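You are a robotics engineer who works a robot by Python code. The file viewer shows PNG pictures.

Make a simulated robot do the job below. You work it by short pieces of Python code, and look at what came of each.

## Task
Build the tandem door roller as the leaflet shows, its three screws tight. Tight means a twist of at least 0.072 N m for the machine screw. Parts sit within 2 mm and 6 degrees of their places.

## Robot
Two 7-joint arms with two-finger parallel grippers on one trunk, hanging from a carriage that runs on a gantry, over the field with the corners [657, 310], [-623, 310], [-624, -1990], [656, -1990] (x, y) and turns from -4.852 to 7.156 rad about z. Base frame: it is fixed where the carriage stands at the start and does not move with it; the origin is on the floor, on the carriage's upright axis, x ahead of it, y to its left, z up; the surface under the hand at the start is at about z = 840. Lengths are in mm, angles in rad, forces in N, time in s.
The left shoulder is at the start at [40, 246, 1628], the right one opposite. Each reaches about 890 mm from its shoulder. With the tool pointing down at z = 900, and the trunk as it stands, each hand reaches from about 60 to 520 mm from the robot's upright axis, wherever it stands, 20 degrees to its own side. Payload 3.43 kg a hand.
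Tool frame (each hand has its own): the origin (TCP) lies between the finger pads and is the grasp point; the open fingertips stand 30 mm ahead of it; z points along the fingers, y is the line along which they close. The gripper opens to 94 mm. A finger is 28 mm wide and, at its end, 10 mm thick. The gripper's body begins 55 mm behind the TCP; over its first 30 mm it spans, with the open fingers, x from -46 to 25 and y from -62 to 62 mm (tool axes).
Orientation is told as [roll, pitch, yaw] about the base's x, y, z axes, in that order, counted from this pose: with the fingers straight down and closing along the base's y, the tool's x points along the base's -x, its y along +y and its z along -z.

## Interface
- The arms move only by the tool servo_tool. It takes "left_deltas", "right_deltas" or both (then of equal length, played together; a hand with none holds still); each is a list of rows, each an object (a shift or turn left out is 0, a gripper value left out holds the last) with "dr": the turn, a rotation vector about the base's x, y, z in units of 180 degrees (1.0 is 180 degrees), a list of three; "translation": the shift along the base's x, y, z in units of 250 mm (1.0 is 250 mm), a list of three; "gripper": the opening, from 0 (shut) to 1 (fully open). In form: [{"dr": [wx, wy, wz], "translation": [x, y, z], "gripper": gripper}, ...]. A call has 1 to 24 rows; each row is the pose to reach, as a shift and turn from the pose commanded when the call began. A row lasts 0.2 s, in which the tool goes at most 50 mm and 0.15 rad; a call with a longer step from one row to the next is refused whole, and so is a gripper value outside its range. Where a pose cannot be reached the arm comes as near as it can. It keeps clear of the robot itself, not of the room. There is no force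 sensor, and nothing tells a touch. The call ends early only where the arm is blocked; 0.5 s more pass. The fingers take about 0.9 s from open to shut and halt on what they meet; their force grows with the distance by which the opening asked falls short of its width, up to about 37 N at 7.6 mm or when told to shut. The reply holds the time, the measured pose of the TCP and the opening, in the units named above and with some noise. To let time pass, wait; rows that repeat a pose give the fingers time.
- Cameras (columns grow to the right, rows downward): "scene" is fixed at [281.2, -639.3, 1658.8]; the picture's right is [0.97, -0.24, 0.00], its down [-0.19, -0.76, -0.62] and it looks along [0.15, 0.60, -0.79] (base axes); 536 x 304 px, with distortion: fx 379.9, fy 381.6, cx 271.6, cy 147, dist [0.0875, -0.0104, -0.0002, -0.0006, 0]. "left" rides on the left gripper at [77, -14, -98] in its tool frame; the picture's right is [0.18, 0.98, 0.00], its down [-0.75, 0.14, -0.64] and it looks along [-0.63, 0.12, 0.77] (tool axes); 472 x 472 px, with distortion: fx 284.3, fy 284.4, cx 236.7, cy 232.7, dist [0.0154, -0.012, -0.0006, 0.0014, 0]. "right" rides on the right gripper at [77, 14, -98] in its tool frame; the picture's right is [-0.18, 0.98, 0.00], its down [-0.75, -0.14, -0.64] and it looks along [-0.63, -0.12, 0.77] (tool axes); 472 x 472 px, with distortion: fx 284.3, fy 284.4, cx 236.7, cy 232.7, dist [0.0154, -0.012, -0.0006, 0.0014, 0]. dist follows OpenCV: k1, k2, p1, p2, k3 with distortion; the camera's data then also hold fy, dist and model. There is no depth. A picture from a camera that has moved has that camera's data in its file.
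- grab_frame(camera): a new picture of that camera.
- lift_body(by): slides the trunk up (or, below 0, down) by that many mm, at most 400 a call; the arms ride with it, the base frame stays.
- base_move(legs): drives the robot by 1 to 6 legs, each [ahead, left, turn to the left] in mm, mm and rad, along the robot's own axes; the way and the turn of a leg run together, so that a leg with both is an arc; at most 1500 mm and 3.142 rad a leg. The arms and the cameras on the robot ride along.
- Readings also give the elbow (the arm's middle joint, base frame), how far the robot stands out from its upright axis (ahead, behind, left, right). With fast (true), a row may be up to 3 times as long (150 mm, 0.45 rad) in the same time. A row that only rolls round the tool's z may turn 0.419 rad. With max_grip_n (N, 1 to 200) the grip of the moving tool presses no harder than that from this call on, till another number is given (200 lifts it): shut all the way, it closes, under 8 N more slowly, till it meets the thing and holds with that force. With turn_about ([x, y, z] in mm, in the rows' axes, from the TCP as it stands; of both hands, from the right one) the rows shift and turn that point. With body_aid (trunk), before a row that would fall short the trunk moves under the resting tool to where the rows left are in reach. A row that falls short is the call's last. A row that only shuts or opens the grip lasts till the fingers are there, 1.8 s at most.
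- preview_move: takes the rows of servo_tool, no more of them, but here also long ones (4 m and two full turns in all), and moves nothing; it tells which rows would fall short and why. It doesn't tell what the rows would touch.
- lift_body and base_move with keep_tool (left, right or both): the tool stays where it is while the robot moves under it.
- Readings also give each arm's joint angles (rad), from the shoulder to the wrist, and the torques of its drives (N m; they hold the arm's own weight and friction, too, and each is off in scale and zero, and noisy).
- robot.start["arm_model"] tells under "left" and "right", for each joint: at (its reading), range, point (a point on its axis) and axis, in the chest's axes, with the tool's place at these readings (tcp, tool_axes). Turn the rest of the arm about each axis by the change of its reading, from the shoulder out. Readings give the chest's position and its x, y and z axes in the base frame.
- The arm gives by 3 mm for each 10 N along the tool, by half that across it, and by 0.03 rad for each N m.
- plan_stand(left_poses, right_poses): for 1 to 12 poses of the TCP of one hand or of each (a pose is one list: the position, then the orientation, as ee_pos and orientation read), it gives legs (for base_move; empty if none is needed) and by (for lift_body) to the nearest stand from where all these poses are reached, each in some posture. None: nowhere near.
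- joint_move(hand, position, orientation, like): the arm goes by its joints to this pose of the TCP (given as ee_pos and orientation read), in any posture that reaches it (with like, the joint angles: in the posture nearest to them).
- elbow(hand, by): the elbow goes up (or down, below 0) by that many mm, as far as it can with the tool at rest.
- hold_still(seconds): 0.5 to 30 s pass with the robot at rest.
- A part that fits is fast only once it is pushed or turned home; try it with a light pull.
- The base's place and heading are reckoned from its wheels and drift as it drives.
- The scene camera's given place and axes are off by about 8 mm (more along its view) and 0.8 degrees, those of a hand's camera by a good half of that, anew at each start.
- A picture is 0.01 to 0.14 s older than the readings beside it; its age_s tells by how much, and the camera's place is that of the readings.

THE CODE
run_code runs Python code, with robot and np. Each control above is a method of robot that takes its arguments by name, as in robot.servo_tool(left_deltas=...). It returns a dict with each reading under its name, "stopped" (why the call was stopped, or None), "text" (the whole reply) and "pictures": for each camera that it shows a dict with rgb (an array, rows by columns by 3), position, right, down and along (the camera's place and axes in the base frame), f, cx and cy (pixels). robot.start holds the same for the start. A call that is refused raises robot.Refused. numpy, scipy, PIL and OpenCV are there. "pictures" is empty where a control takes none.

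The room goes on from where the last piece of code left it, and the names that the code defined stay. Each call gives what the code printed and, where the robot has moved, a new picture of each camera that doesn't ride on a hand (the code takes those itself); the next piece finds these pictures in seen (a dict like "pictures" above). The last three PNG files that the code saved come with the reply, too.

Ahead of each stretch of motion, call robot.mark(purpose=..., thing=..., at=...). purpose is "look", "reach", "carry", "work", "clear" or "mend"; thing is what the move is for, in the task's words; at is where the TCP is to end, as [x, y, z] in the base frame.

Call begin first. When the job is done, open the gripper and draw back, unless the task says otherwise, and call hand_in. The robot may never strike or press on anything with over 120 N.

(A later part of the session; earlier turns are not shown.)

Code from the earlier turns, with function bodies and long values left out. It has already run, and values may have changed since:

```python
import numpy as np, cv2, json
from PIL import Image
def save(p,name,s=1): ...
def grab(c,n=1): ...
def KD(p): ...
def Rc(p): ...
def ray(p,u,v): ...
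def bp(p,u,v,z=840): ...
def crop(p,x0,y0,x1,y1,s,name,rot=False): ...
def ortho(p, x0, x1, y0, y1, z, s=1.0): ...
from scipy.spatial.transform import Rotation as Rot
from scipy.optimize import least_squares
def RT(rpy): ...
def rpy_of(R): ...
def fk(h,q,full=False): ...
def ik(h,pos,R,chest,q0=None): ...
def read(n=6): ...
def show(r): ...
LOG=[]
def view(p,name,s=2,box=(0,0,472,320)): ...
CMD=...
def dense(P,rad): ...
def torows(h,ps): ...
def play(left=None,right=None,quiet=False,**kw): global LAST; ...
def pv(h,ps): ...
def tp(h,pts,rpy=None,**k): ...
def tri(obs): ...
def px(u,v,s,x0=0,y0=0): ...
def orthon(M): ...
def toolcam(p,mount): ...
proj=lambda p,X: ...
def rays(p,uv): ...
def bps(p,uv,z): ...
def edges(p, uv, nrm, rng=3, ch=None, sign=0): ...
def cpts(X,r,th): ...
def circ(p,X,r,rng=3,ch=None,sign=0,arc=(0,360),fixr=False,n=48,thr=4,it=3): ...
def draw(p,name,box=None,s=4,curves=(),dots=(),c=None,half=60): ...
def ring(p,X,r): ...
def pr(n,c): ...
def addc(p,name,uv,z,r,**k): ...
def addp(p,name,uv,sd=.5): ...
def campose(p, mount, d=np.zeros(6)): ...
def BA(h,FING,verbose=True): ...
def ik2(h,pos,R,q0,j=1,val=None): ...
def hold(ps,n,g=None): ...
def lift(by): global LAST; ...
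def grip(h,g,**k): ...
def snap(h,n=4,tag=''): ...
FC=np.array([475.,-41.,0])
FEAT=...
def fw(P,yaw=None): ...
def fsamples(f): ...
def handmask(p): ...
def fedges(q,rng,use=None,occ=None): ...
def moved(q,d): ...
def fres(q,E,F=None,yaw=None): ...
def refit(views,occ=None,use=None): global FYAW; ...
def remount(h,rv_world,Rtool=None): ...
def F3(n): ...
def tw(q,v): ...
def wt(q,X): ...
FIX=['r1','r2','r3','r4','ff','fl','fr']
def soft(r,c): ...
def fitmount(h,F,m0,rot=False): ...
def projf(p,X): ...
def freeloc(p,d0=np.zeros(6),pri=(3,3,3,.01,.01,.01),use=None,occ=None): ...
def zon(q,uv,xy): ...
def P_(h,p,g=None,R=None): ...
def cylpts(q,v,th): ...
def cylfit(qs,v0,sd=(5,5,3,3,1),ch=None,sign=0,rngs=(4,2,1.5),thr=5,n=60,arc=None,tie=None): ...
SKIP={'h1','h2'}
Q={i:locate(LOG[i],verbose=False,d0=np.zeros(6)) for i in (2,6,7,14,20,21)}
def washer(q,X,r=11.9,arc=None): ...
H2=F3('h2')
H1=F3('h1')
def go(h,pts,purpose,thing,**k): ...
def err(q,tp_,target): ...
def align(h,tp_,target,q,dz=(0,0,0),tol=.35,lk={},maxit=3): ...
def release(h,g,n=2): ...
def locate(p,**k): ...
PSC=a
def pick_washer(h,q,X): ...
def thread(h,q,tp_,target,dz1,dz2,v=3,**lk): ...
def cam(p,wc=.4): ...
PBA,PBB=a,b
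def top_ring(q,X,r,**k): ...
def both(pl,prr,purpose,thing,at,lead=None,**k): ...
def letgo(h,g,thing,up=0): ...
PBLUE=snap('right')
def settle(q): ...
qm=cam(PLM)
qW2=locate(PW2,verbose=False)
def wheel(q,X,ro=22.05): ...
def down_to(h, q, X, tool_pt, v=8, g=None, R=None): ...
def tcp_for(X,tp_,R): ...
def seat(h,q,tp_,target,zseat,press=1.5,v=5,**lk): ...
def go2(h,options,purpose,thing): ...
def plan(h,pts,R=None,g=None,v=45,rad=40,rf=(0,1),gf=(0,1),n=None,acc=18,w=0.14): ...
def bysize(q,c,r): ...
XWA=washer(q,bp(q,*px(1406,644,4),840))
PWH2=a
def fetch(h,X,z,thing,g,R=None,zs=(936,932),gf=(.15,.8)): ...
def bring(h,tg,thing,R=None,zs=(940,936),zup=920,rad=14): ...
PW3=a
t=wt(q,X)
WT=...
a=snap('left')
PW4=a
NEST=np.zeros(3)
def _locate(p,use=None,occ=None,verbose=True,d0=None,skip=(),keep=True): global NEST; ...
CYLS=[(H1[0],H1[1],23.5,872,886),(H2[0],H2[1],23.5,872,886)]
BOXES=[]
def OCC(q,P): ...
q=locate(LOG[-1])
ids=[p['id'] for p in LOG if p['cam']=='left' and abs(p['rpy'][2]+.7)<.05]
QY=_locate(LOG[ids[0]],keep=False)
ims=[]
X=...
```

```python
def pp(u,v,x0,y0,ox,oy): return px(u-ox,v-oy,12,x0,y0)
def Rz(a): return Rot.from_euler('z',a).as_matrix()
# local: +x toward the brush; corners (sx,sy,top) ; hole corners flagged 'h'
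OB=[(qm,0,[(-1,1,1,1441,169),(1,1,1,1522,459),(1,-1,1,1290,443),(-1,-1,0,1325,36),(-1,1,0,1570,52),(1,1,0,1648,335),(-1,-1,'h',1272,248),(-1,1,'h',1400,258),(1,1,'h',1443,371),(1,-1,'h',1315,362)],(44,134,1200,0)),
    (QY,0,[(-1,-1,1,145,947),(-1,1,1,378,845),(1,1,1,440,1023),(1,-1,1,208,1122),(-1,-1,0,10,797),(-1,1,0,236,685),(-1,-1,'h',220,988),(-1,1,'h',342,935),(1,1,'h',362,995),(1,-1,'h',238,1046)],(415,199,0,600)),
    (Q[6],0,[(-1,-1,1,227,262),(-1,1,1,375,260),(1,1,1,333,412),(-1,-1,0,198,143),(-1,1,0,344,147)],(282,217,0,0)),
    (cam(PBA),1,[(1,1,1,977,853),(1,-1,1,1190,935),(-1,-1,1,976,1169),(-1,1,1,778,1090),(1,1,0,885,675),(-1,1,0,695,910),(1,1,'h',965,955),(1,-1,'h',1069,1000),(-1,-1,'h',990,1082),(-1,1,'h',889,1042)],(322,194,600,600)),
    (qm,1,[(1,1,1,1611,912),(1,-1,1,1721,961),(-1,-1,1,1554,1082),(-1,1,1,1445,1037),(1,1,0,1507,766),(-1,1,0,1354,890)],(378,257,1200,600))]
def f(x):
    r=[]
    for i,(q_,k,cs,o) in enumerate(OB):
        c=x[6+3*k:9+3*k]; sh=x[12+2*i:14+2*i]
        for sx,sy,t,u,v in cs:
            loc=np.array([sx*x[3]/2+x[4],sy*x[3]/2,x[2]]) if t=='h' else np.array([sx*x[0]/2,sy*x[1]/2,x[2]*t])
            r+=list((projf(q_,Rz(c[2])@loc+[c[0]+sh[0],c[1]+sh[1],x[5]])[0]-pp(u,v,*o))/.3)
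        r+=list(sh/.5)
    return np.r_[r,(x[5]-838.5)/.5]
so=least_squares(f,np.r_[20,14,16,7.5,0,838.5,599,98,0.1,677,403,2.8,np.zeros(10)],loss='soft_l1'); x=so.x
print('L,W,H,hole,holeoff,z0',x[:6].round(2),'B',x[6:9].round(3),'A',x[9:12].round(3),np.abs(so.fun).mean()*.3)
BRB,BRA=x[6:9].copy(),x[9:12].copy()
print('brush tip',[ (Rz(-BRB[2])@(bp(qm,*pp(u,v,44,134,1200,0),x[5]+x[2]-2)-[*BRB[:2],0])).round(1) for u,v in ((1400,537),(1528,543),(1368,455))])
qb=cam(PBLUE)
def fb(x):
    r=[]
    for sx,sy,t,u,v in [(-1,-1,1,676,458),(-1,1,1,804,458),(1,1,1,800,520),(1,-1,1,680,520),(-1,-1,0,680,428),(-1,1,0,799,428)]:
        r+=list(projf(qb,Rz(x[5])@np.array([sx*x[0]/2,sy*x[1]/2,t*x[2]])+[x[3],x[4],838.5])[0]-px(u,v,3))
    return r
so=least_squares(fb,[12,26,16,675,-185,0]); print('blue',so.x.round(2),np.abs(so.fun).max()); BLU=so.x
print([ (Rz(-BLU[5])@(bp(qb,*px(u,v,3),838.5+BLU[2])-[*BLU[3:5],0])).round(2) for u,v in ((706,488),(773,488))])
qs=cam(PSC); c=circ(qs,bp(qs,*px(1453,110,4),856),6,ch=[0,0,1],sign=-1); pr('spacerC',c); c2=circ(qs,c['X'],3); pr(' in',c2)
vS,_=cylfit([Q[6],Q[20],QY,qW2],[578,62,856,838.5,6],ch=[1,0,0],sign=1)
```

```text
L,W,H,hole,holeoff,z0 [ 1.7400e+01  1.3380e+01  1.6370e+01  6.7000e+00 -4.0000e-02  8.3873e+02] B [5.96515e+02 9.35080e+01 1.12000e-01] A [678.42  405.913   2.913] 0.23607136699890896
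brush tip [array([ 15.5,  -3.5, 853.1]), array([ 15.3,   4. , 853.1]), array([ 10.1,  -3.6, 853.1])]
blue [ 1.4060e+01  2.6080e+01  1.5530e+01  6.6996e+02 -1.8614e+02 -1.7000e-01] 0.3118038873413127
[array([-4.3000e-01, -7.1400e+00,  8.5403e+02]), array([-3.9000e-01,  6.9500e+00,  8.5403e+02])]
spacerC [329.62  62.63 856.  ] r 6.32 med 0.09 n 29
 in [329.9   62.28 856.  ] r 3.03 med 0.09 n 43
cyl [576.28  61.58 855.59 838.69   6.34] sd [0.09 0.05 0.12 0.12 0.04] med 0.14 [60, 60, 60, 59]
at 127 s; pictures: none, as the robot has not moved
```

```python
def boxlines(c,yaw,L,W,z0,z1):
    b=np.array([[-1,-1],[1,-1],[1,1],[-1,1],[-1,-1]])*[L/2,W/2]; b=np.c_[b,np.zeros(5)]@Rz(yaw).T+[c[0],c[1],0]
    return [b+[0,0,z0],b+[0,0,z1]]+[np.array([p+[0,0,z0],p+[0,0,z1]]) for p in b[:4]]
qH2=_locate(PWH2,keep=False,verbose=False); qW3=_locate(PW3,keep=False,verbose=False); qW4=_locate(PW4,keep=False,verbose=False)
POSTL=np.array([461.7,34.4,872]); POSTR=np.array([461.7,-115.85,872]); PEG=np.array([491.4,-40.7,872])
ims=[]
for q_,X in ((qW2,POSTR),(qH2,POSTR),(qW4,POSTR),(QY,POSTL),(qW4,POSTL),(qW2,POSTL)):
    cv=[(projf(q_,l),'red') for l in boxlines(X,0,6.2,6.2,872,884.5)[:1]+boxlines(X,0,6.2,6.2,872,884.5)[2:]+boxlines(X,0,4.2,4.2,886,886)[:1]]
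    uv=projf(q_,X+[0,0,7])[0].astype(int); x0=int(np.clip(uv[0]-20,0,432)); ims.append(np.array(draw(q_,None,box=(x0,uv[1]-20,x0+40,uv[1]+20),s=14,curves=cv)))
Image.fromarray(np.vstack([np.hstack(ims[:3]),np.hstack(ims[3:])])).save('a.png')
ims=[]
for q_ in (Q[6],Q[14],Q[20]):
    cv=[(ring(q_,PEG+[0,s*7,z],r),'red') for s in (-1,1) for z,r in ((0,2),(14,1.2))]
    uv=projf(q_,PEG+[0,0,7])[0].astype(int); ims.append(np.array(draw(q_,None,box=(uv[0]-25,uv[1]-20,uv[0]+25,uv[1]+20),s=12,curves=cv)))
Image.fromarray(np.hstack(ims)).save('b.png')
```

```text
at 127 s; pictures: a.png, b.png
```

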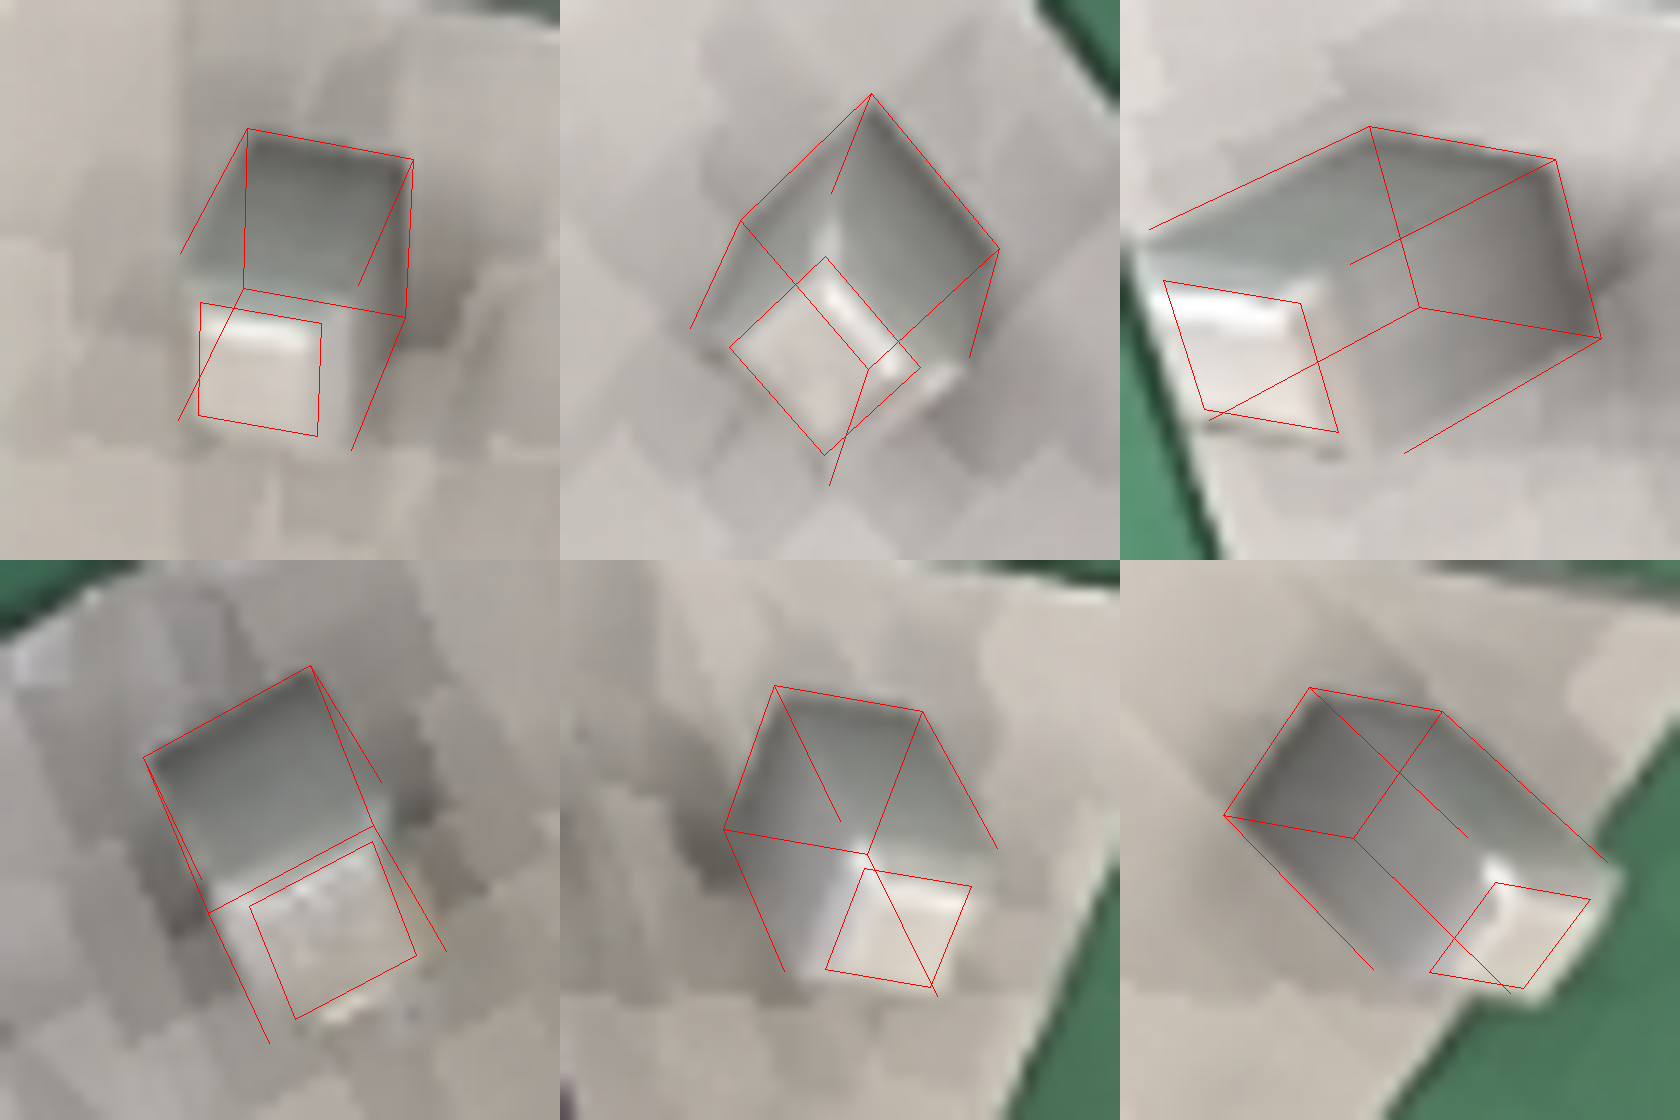

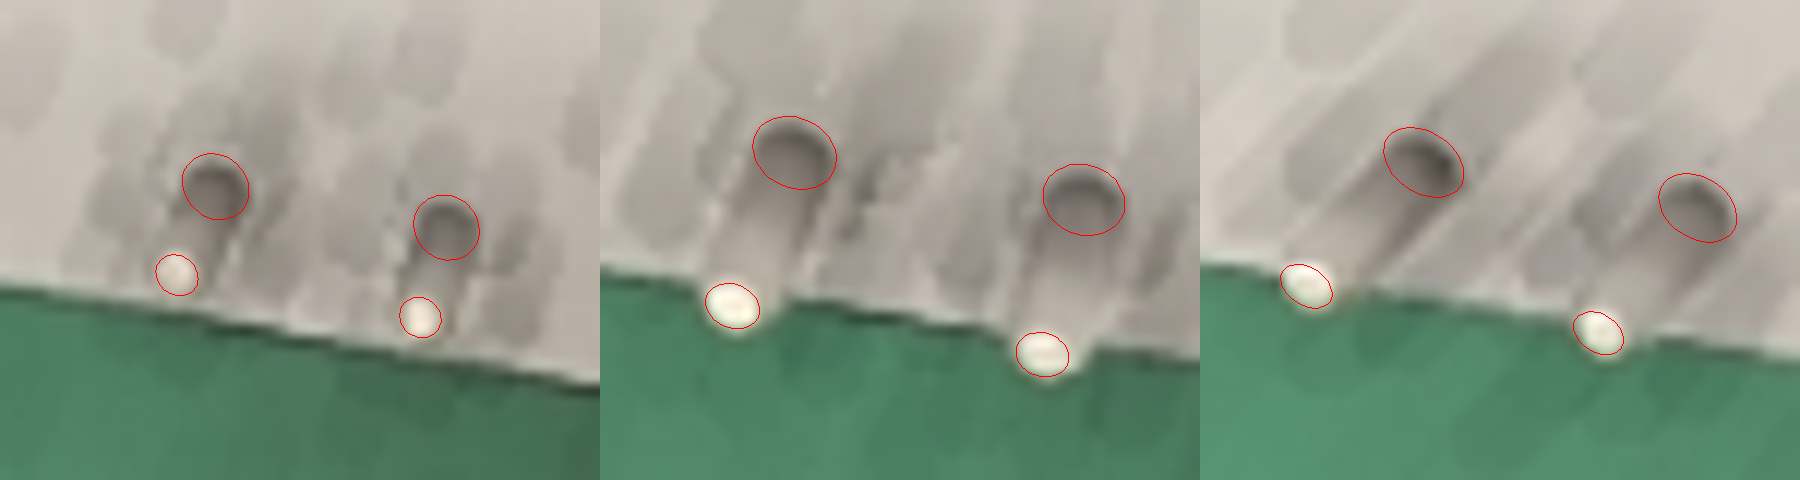

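```python
POSTL=np.array([461.75,34.35,872]); POSTR=np.array([461.75,-115.8,872]); PEG=np.array([491.5,-40.7,872])
Rb=RT([0,0,BRB[2]-np.pi]); c=CMD['left']['p']
go2('left',[([[c[0],c[1],z],[BRB[0],BRB[1],z-8],[BRB[0],BRB[1],896]],dict(rad=14,g=.24,gf=(.15,.8),R=Rb,rf=rf)) for z in (938,934) for rf in ((.1,.85),(.2,.85))],'reach','brush holder')
a=snap('left'); q=cam(a); PHB=a
def holder_lines(q,c,yaw,z0):
    return [(projf(q,l),'red') for l in boxlines(c,yaw,17.4,13.4,z0,z0+16.3)[:2]+boxlines(c,yaw,6.7,6.7,z0+16.3,z0+16.3)[:1]]
draw(q,'a.png',s=4,curves=holder_lines(q,BRB,BRB[2],838.7))
```

```text
t131.8 left cmd [593.8  91.4 926.6] err [-0.6  0.5  0.4] rot [ 0.     0.004 -0.001] w 22.2 q [0.003, -0.185, 0.113, 1.71, -0.981, -1.792, -2.159] chest 1430.3
t132.6 left cmd [596.5  93.5 896. ] err [ 0.5  0.6 -1.4] rot [0.002 0.005 0.001] w 22.2 q [0.021, -0.087, 0.038, 1.609, -0.974, -1.677, -2.089] chest 1430.3
at 133 s; pictures: scene, a.png
```

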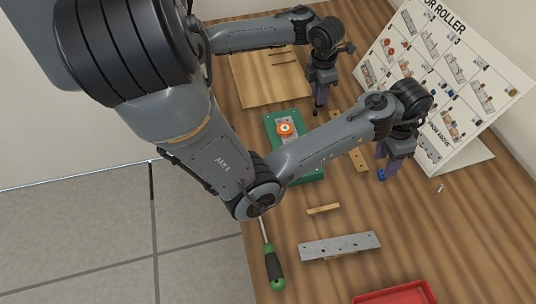

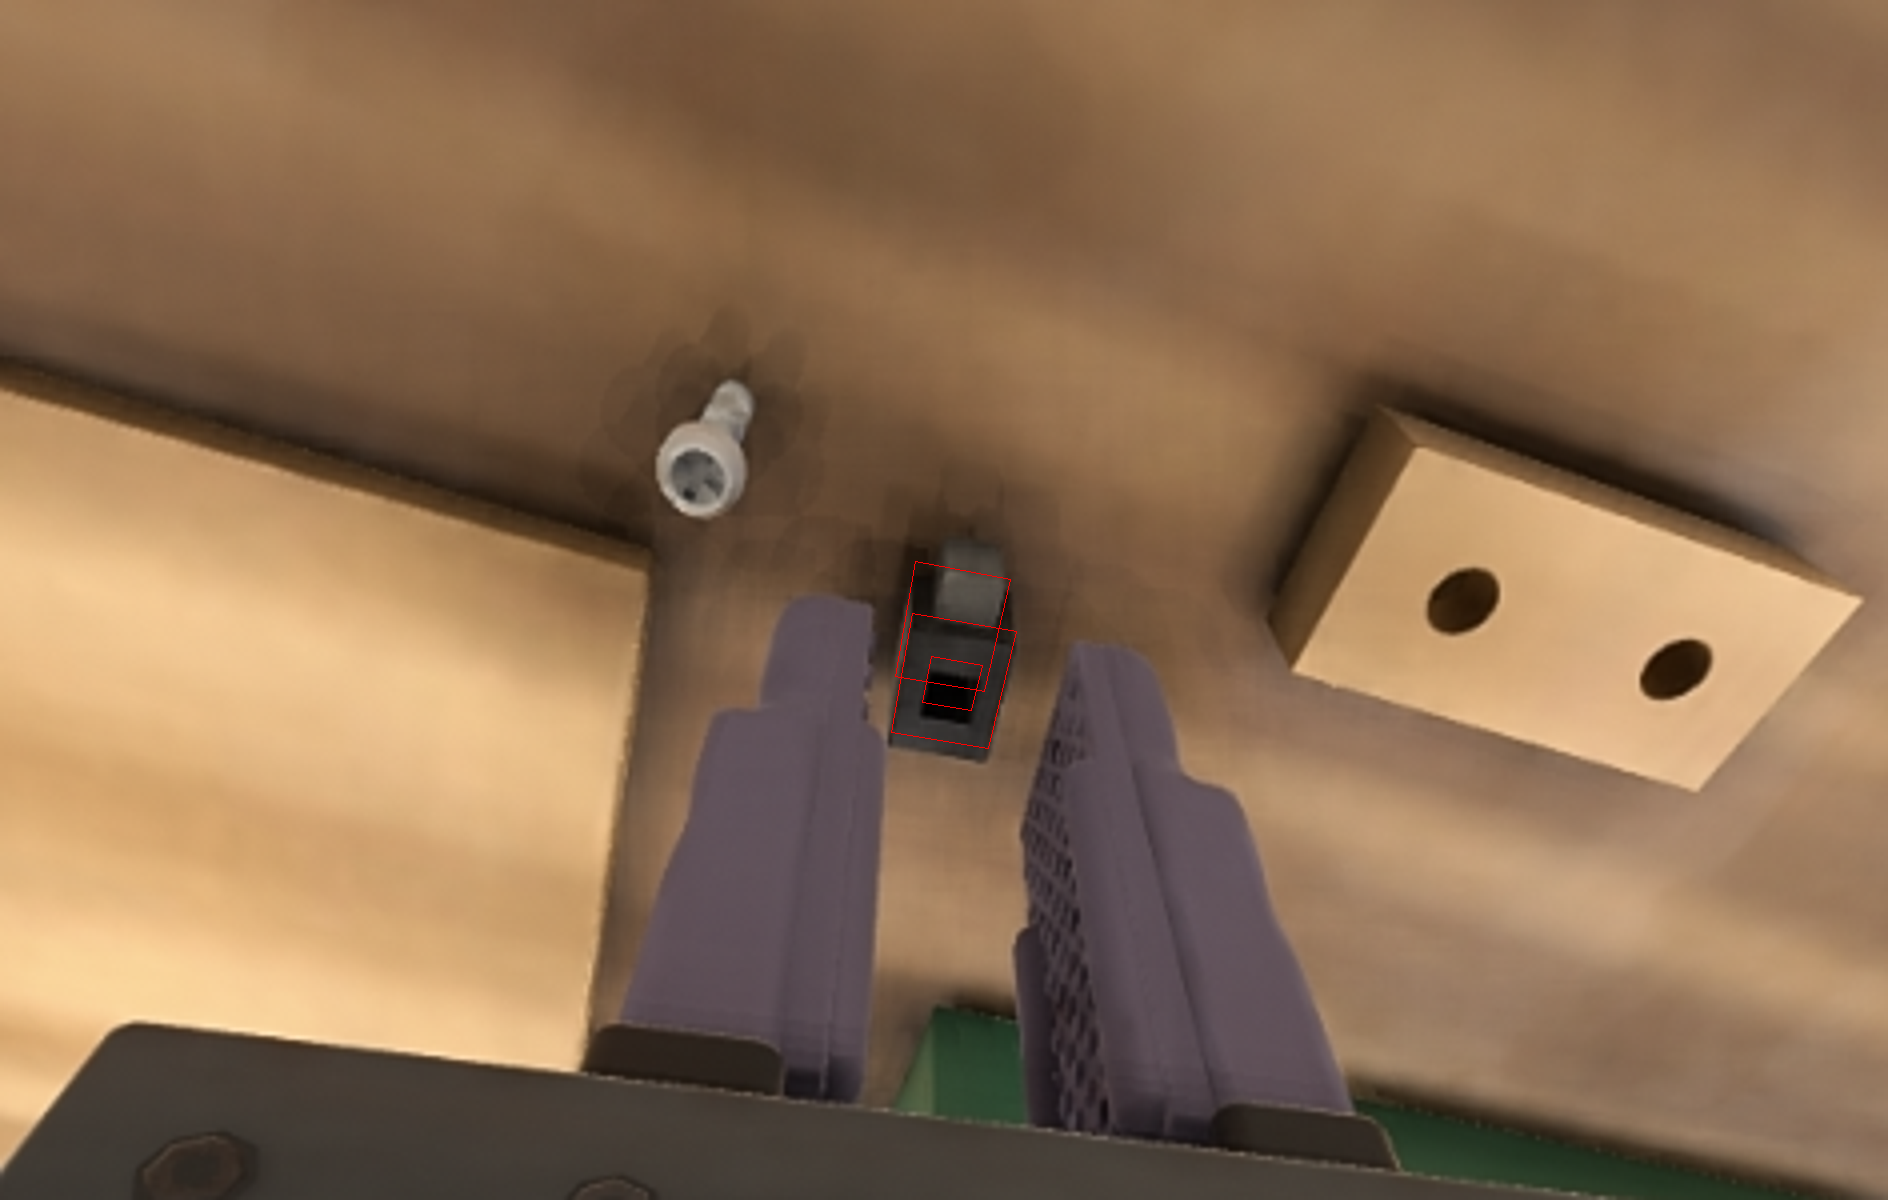

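```python
def rectsegs(L,W,z,cx=0,cy=0,sides='fblr',m=.8):
    S={'f':([cx+L/2,cy-W/2+m,z],[cx+L/2,cy+W/2-m,z]),'b':([cx-L/2,cy-W/2+m,z],[cx-L/2,cy+W/2-m,z]),'l':([cx-L/2+m,cy+W/2,z],[cx+L/2-m,cy+W/2,z]),'r':([cx-L/2+m,cy-W/2,z],[cx+L/2-m,cy-W/2,z])}
    return [S[k] for k in sides]
def segfit(q,segs,v0,sd=(4,4,.001,.1),rngs=(5,3,1.5),thr=3,circles=(),step=1.,verbose=True):
    P=[];Tg=[]
    for a_,b_ in segs:
        a_,b_=np.array(a_,float),np.array(b_,float); n=max(3,int(np.linalg.norm(b_-a_)/step))
        for t in np.linspace(0,1,n): P.append(a_+(b_-a_)*t); Tg.append((b_-a_)/np.linalg.norm(b_-a_))
    for cx,cy,z,r in circles:
        for t in np.linspace(0,2*np.pi,20,endpoint=False): P.append([cx+r*np.cos(t),cy+r*np.sin(t),z]); Tg.append([-np.sin(t),np.cos(t),0])
    P=np.array(P);Tg=np.array(Tg); v=np.array(v0,float); Wd=lambda v,P:P@Rz(v[3]).T+v[:3]
    if q.get('mask') is None: q['mask']=handmask(q)
    m=cv2.erode(q['mask'].astype(np.uint8),np.ones((3,3),np.uint8))>0
    for rng in rngs:
        uv=projf(q,Wd(v,P)); tg=projf(q,Wd(v,P+.1*Tg))-uv; nr=np.c_[tg[:,1],-tg[:,0]]; nr/=np.linalg.norm(nr,axis=1)[:,None]
        e,s=edges(q,uv,nr,rng); ok=(s>thr)&(uv[:,0]>3)&(uv[:,0]<468)&(uv[:,1]>3)&(uv[:,1]<330); ok[ok]=~m[uv[ok,1].astype(int),uv[ok,0].astype(int)]
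        so=least_squares(lambda v:np.r_[soft(np.sum((projf(q,Wd(v,P[ok]))-e[ok])*nr[ok],1)/.25,max(1,rng)),(v-v0)/np.array(sd)],v,x_scale=[1,1,1,.05]); v=so.x
    if verbose: print('fit',v.round(3),'sd',np.sqrt(np.diag(np.linalg.inv(so.jac.T@so.jac))).round(3),'med',round(np.median(np.abs(so.fun))*.25,2),ok.sum(),'in tool',wt(q,v[:3]).round(2),'yaw-tool',round(v[3]-rpy_of(q['RT'])[2],3))
    return v,e[ok]
HSEG=rectsegs(6.7,6.7,0)+rectsegs(17.4,13.4,0,sides='blr')
v,e=segfit(q,HSEG,[BRB[0]-2,BRB[1]-.5,855,BRB[2]]); vHB=v
draw(q,'a.png',c=projf(q,v[:3])[0],s=12,half=40,curves=holder_lines(q,v,v[3],838.7),dots=[(e,'cyan')])
Rb=RT([0,0,v[3]-np.pi]); down_to('left',q,v[:3],[1,0,25],R=Rb,g=.21)
a=snap('left'); q=cam(a); v,e=segfit(q,HSEG,[*tw(q,[1,0,25])[:2],855,v[3]])
draw(q,'b.png',c=projf(q,v[:3])[0],s=12,half=40,curves=holder_lines(q,v,v[3],838.7),dots=[(e,'cyan')])
```

```text
fit [5.94454e+02 9.31840e+01 8.55000e+02 1.05000e-01] sd [0.037 0.033 0.001 0.008] med 0.2 61 in tool [-1.59  0.13 40.39] yaw-tool 3.133
t133.5 left cmd [593.7  93.1 880.6] err [ 0.9  1.2 -0.5] rot [-0.     0.004  0.001] w 19.4 q [0.019, -0.038, -0.009, 1.574, -0.963, -1.618, -2.058] chest 1430.3
fit [5.95005e+02 9.30260e+01 8.55000e+02 1.01000e-01] sd [0.037 0.03  0.001 0.007] med 0.21 54 in tool [ 1.55  0.62 25.14] yaw-tool 3.137
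at 134 s; pictures: scene, a.png, b.png
```

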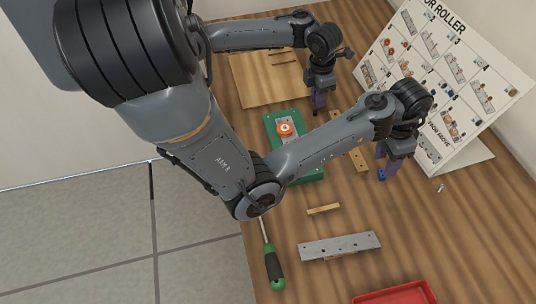

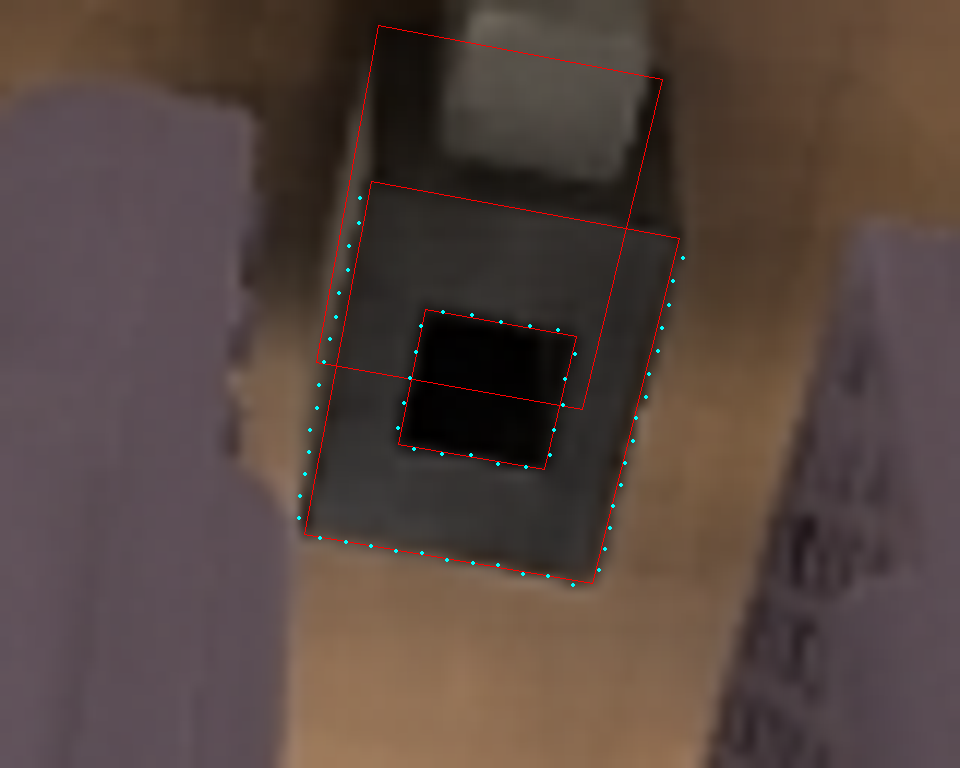

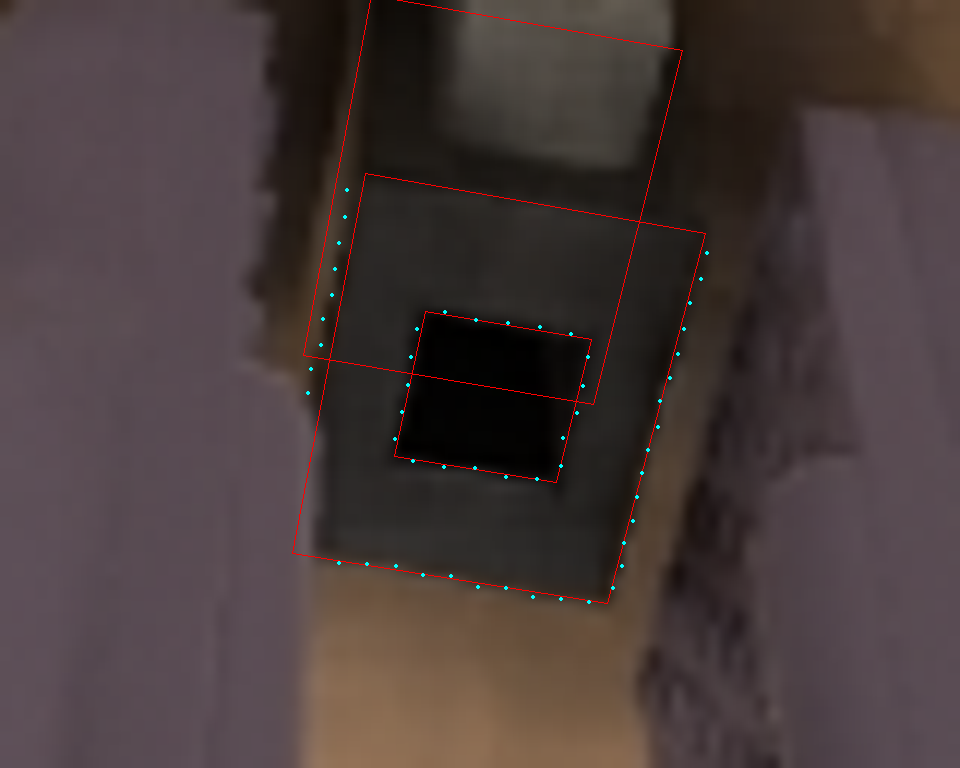

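```python
grip('left',0,max_grip_n=200)
a=snap('left'); q=cam(a); v,e=segfit(q,rectsegs(6.7,6.7,0)+rectsegs(17.4,13.4,0,sides='b'),v)
HT=wt(q,v[:3])+[0,0,16.3]; print(HT)
draw(q,'b.png',c=projf(q,v[:3])[0],s=12,half=40,curves=holder_lines(q,v,v[3],838.7),dots=[(e,'cyan')])
R0_=RT([0,0,0]); tg=tcp_for([POSTR[0]-.6,POSTR[1],890.5],HT,R0_); c=CMD['left']['p']
go2('left',[([[c[0],c[1],925],[520,-70,z],[tg[0],tg[1],z],tg],dict(R=R0_,rf=rf,rad=14)) for z in (946,943) for rf in ((.13,.85),(.13,.6))],'carry','brush holder')
a=snap('left'); q=locate(a); print(err(q,HT,POSTR))
X=tw(q,HT); v,e=segfit(q,rectsegs(6.7,6.7,0)+rectsegs(17.4,13.4,0,sides='b'),[*(X+[0,0,16.3]),np.pi])
draw(q,'a.png',s=4,curves=holder_lines(q,X,np.pi,X[2])+[(ring(q,H2+[0,0,16],11.9),'blue')],dots=[(e,'red') for n,i,e,nr in q['E']])
```

```text
t134.3 left cmd [593.7  93.1 880.6] err [ 0.9  1.2 -0.4] rot [-0.     0.004  0.001] w 13.1 q [0.019, -0.038, -0.009, 1.574, -0.963, -1.618, -2.058] chest 1430.3
fit [5.95019e+02 9.33910e+01 8.55000e+02 7.90000e-02] sd [0.049 0.067 0.001 0.017] med 0.15 22 in tool [ 1.63  0.29 25.2 ] yaw-tool 3.115
[ 1.63451373  0.28999375 41.49934355]
no: left hand would fall short: row 9, 10, 11, 12, 13 (row 9: the arm would meet the robot's body; short by 11.0 mm and 0.14 rad; anot
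no: left hand would fall short: row 10, 11, 12, 13, 14 (row 10: the arm would meet the robot's body; short by 10.0 mm and 0.209 rad; a
no: left hand would fall short: row 9, 10, 11, 12, 13 (row 9: the arm would meet the robot's body; short by 5.0 mm and 0.07 rad; anoth
no: left hand would fall short: row 10, 11, 12, 13, 14 (row 10: the arm would meet the robot's body; short by 9.0 mm and 0.209 rad; an
Traceback (most recent call last):
  File "code83", line 7, in <module>
    go2('left',[([[c[0],c[1],925],[520,-70,z],[tg[0],tg[1],z],tg],dict(R=R0_,rf=rf,rad=14)) for z in (946,943) for rf in ((.13,.85),(.13,.6))],'carry','brush holder')
    ~~~^^^^^^^^^^^^^^^^^^^^^^^^^^^^^^^^^^^^^^^^^^^^^^^^^^^^^^^^^^^^^^^^^^^^^^^^^^^^^^^^^^^^^^^^^^^^^^^^^^^^^^^^^^^^^^^^^^^^^^^^^^^^^^^^^^^^^^^^^^^^^^^^^^^^^^^^^^^^^^^
  File "code71", line 8, in go2
    raise RuntimeError('not in reach')
RuntimeError: not in reach
at 134 s; pictures: scene, b.png
```

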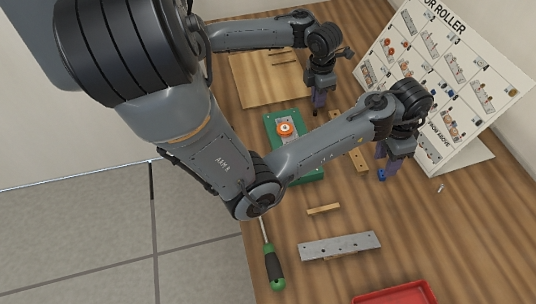

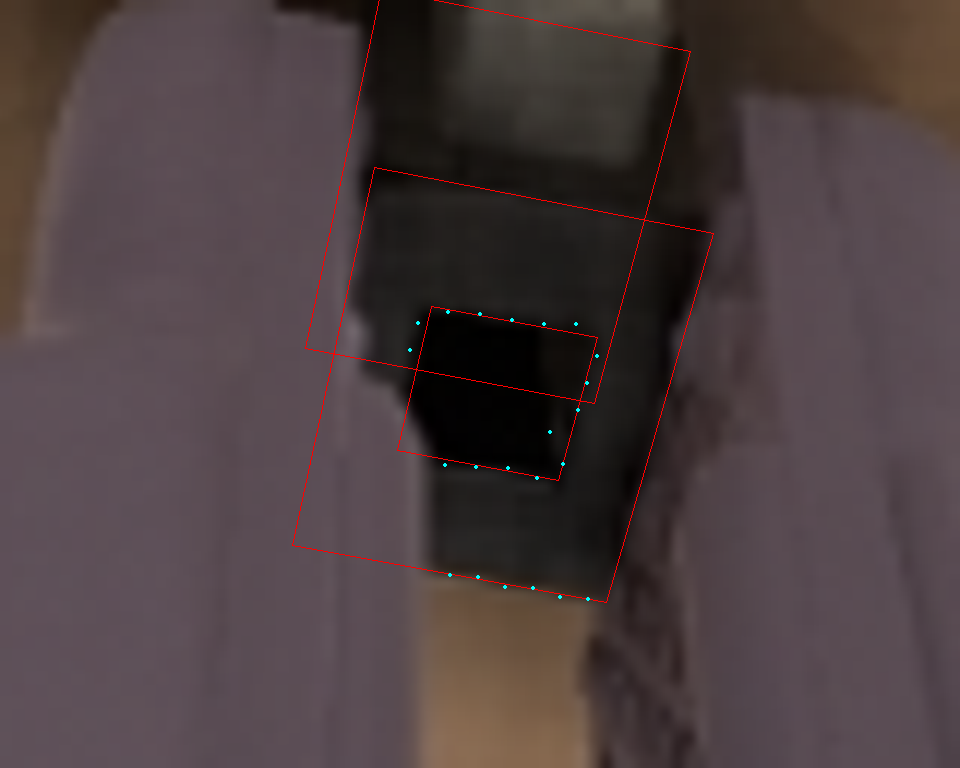

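```python
HT[1]=0.05; tg=tcp_for([POSTR[0]-.6,POSTR[1],890.5],HT,R0_)
opts=[([[c[0],c[1],915],[508,-20,z],[500,-105,z+3],[tg[0],tg[1],937],tg],dict(R=R0_,rf=rf,rad=14)) for z in (932,928) for rf in ((.12,.8),(.12,.6),(.1,.4))]
go2('left',opts,'carry','brush holder')
a=snap('left'); q=locate(a); print(err(q,HT,POSTR))
X=tw(q,HT); v,e=segfit(q,rectsegs(6.7,6.7,0)+rectsegs(17.4,13.4,0,sides='b'),[*(X+[0,0,16.3]),np.pi])
draw(q,'a.png',s=4,curves=holder_lines(q,X,np.pi,X[2])+[(ring(q,H2+[0,0,16],11.9),'blue')],dots=[(e,'red') for n,i,e,nr in q['E']])
```

```text
t139.5 left cmd [502.3 -80.5 934.1] err [-0.1  0.4 -0.5] rot [0.003 0.004 0.002] w 13.1 q [-0.002, 0.065, -0.836, 1.798, 0.234, -1.756, 0.553] chest 1430.3
t140.5 left cmd [ 462.8 -115.8  932. ] err [ 0.4  1.  -1.5] rot [ 0.001  0.005 -0.001] w 13.1 q [0.012, 0.066, -0.988, 1.791, 0.279, -1.751, 0.716] chest 1430.3
loc T [ 463.79 -116.26  931.41] T-cmd [ 1.01 -0.41 -0.59] rpy [ 0.0012  0.002  -0.0036] med 0.08 n 163 sd [0.09 0.1  0.2 ] nest [-0.256 -0.569 -0.001] s0 s2 r2 r3 pn pf pl ff fr 
(array([-0.32693288,  0.35434394]), array([ 462.07693288, -116.15434394,  889.91726444]))
fit [ 461.138 -116.291  906.217    3.131] sd [0.052 0.058 0.001 0.016] med 0.14 21 in tool [ 2.6  -0.07 25.2 ] yaw-tool 3.134
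at 140 s; pictures: scene, a.png
```

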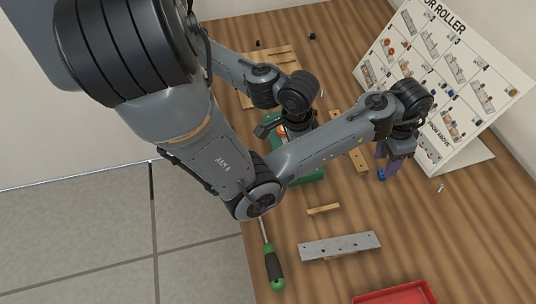

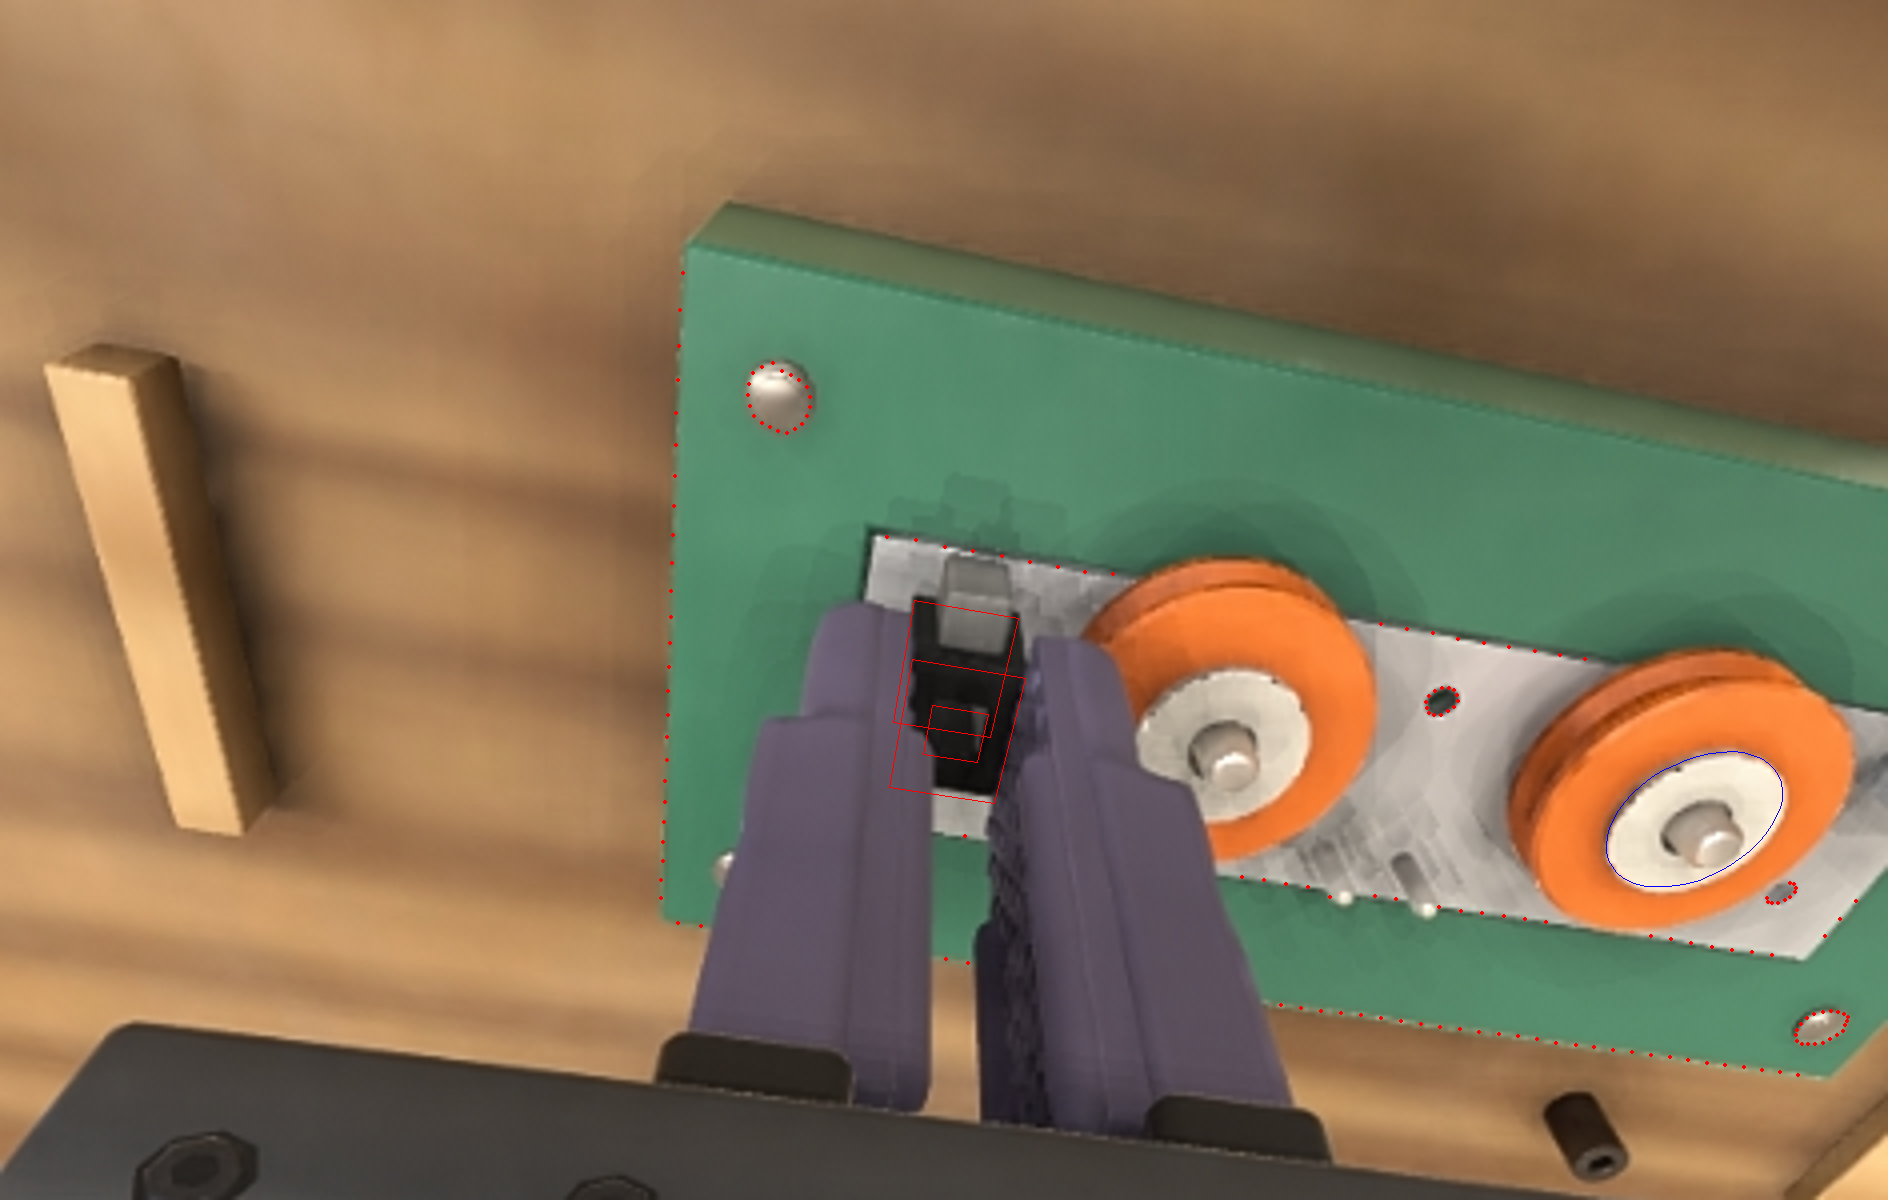

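```python
def bright(p,g=2.2):
    o=dict(p); o['rgb']=np.clip(255*(p['rgbf']/255)**(1/g),0,255).astype(np.uint8); return o
qg=cam(LOG[-2])
ims=[np.array(draw(bright(q_),None,box=(205,130,275,210),s=12,curves=holder_lines(q_,tw(q_,HT),rpy_of(q_['RT'])[2]+np.pi,tw(q_,HT)[2]))) for q_ in (qg,q)]
Image.fromarray(np.hstack(ims)).save('a.png')
```

```text
at 140 s; pictures: a.png
```

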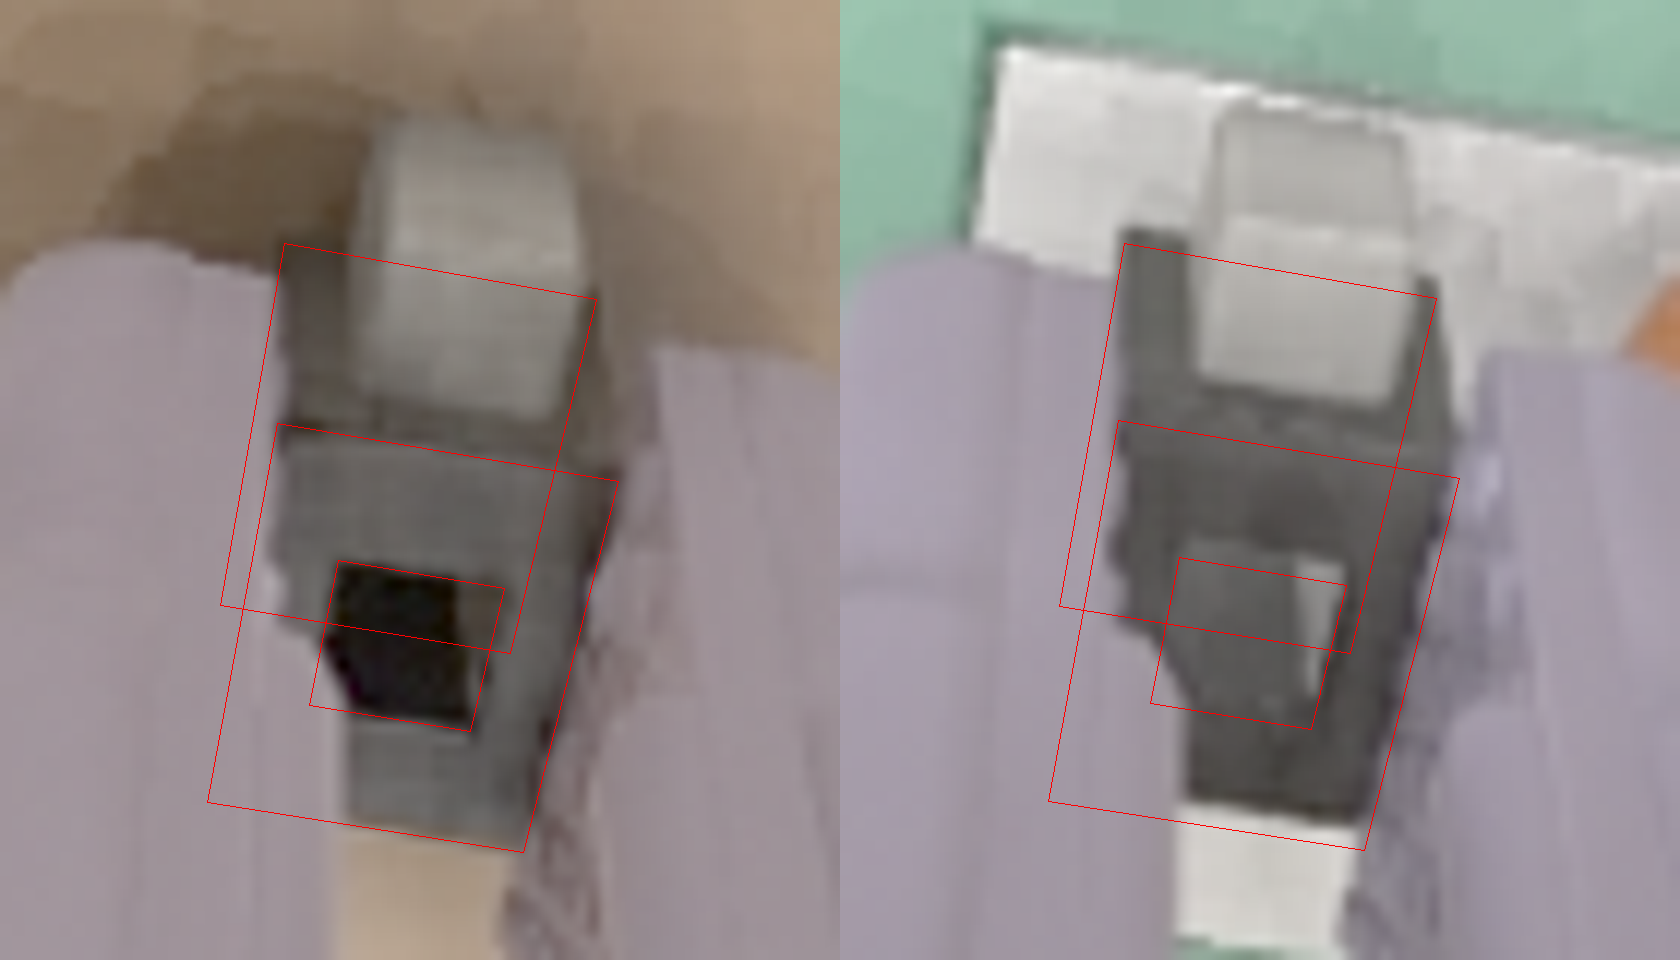

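```python
HT=np.array([1.9,0,42.7])
q=thread('left',q,HT,POSTR,1,6.5,v=2.5)
X=tw(q,HT); draw(bright(q),'a.png',box=(205,130,275,210),s=12,curves=holder_lines(q,X,np.pi,X[2]))
```

```text
t141.4 left cmd [ 462.7 -115.4  925.5] err [-0.7 -0.4  1. ] rot [ 0.002  0.005 -0.001] w 13.1 q [0.007, 0.065, -0.983, 1.777, 0.279, -1.735, 0.712] chest 1430.3
loc T [ 463.68 -115.92  925.63] T-cmd [ 0.96 -0.47  0.13] rpy [ 0.001   0.0037 -0.0044] med 0.08 n 158 sd [0.09 0.09 0.19] nest [-0.343 -0.593 -0.002] s0 s2 r2 r3 pn pf ff fr 
  part at [ 461.62 -115.87  882.94] to go [0.13 0.07]
at 141 s; pictures: scene, a.png
```

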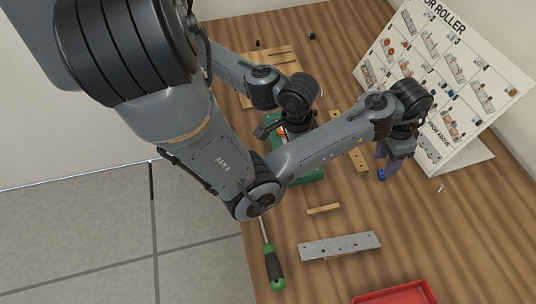

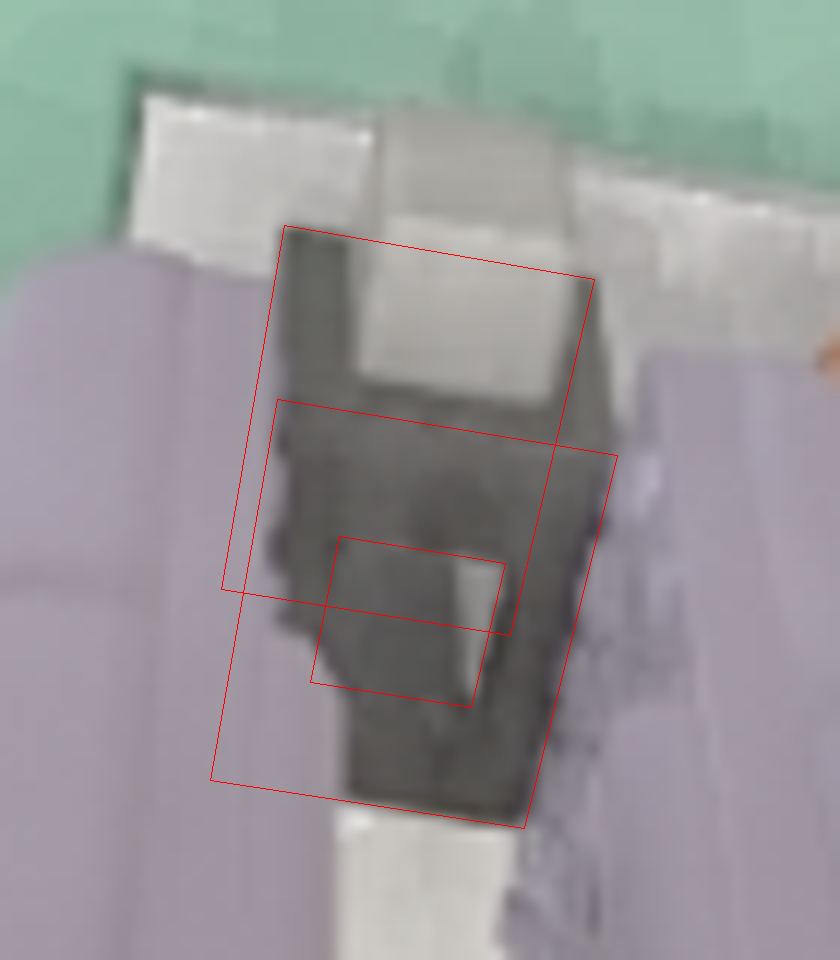

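```python
play(plan('left',[CMD['left']['p']+[.1,0,-8.2]],v=4))
q1=locate(snap('left')); print(tw(q1,HT))
letgo('left',.2,'brush holder')
a=snap('left'); q=locate(a)
ims=[np.array(draw(bright(q_),None,box=(205,130,275,210),s=12,curves=holder_lines(q_,POSTR,np.pi,872))) for q_ in (q1,q)]
Image.fromarray(np.hstack(ims)).save('a.png')
```

```text
t142.4 left cmd [ 462.8 -115.4  917.3] err [1.3 0.3 1.3] rot [ 0.001  0.005 -0.001] w 13.1 q [0.0, 0.063, -0.977, 1.756, 0.278, -1.712, 0.707] chest 1430.3
loc T [ 463.66 -115.92  917.4 ] T-cmd [ 0.84 -0.47  0.1 ] rpy [-0.0002  0.003  -0.004 ] med 0.08 n 143 sd [0.08 0.1  0.18] nest [-0.34  -0.642 -0.002] s0 s2 r2 r3 pn pf ff fr 
[ 461.63831091 -115.92461298  874.70565956]
loc T [ 463.7  -116.63  917.73] T-cmd [ 0.88 -1.19  0.43] rpy [-0.0002  0.0036 -0.0039] med 0.08 n 153 sd [0.09 0.07 0.15] nest [-0.321 -0.7   -0.002] s0 s1 s2 r2 r3 pn pf ff fr
at 143 s; pictures: scene, a.png
```

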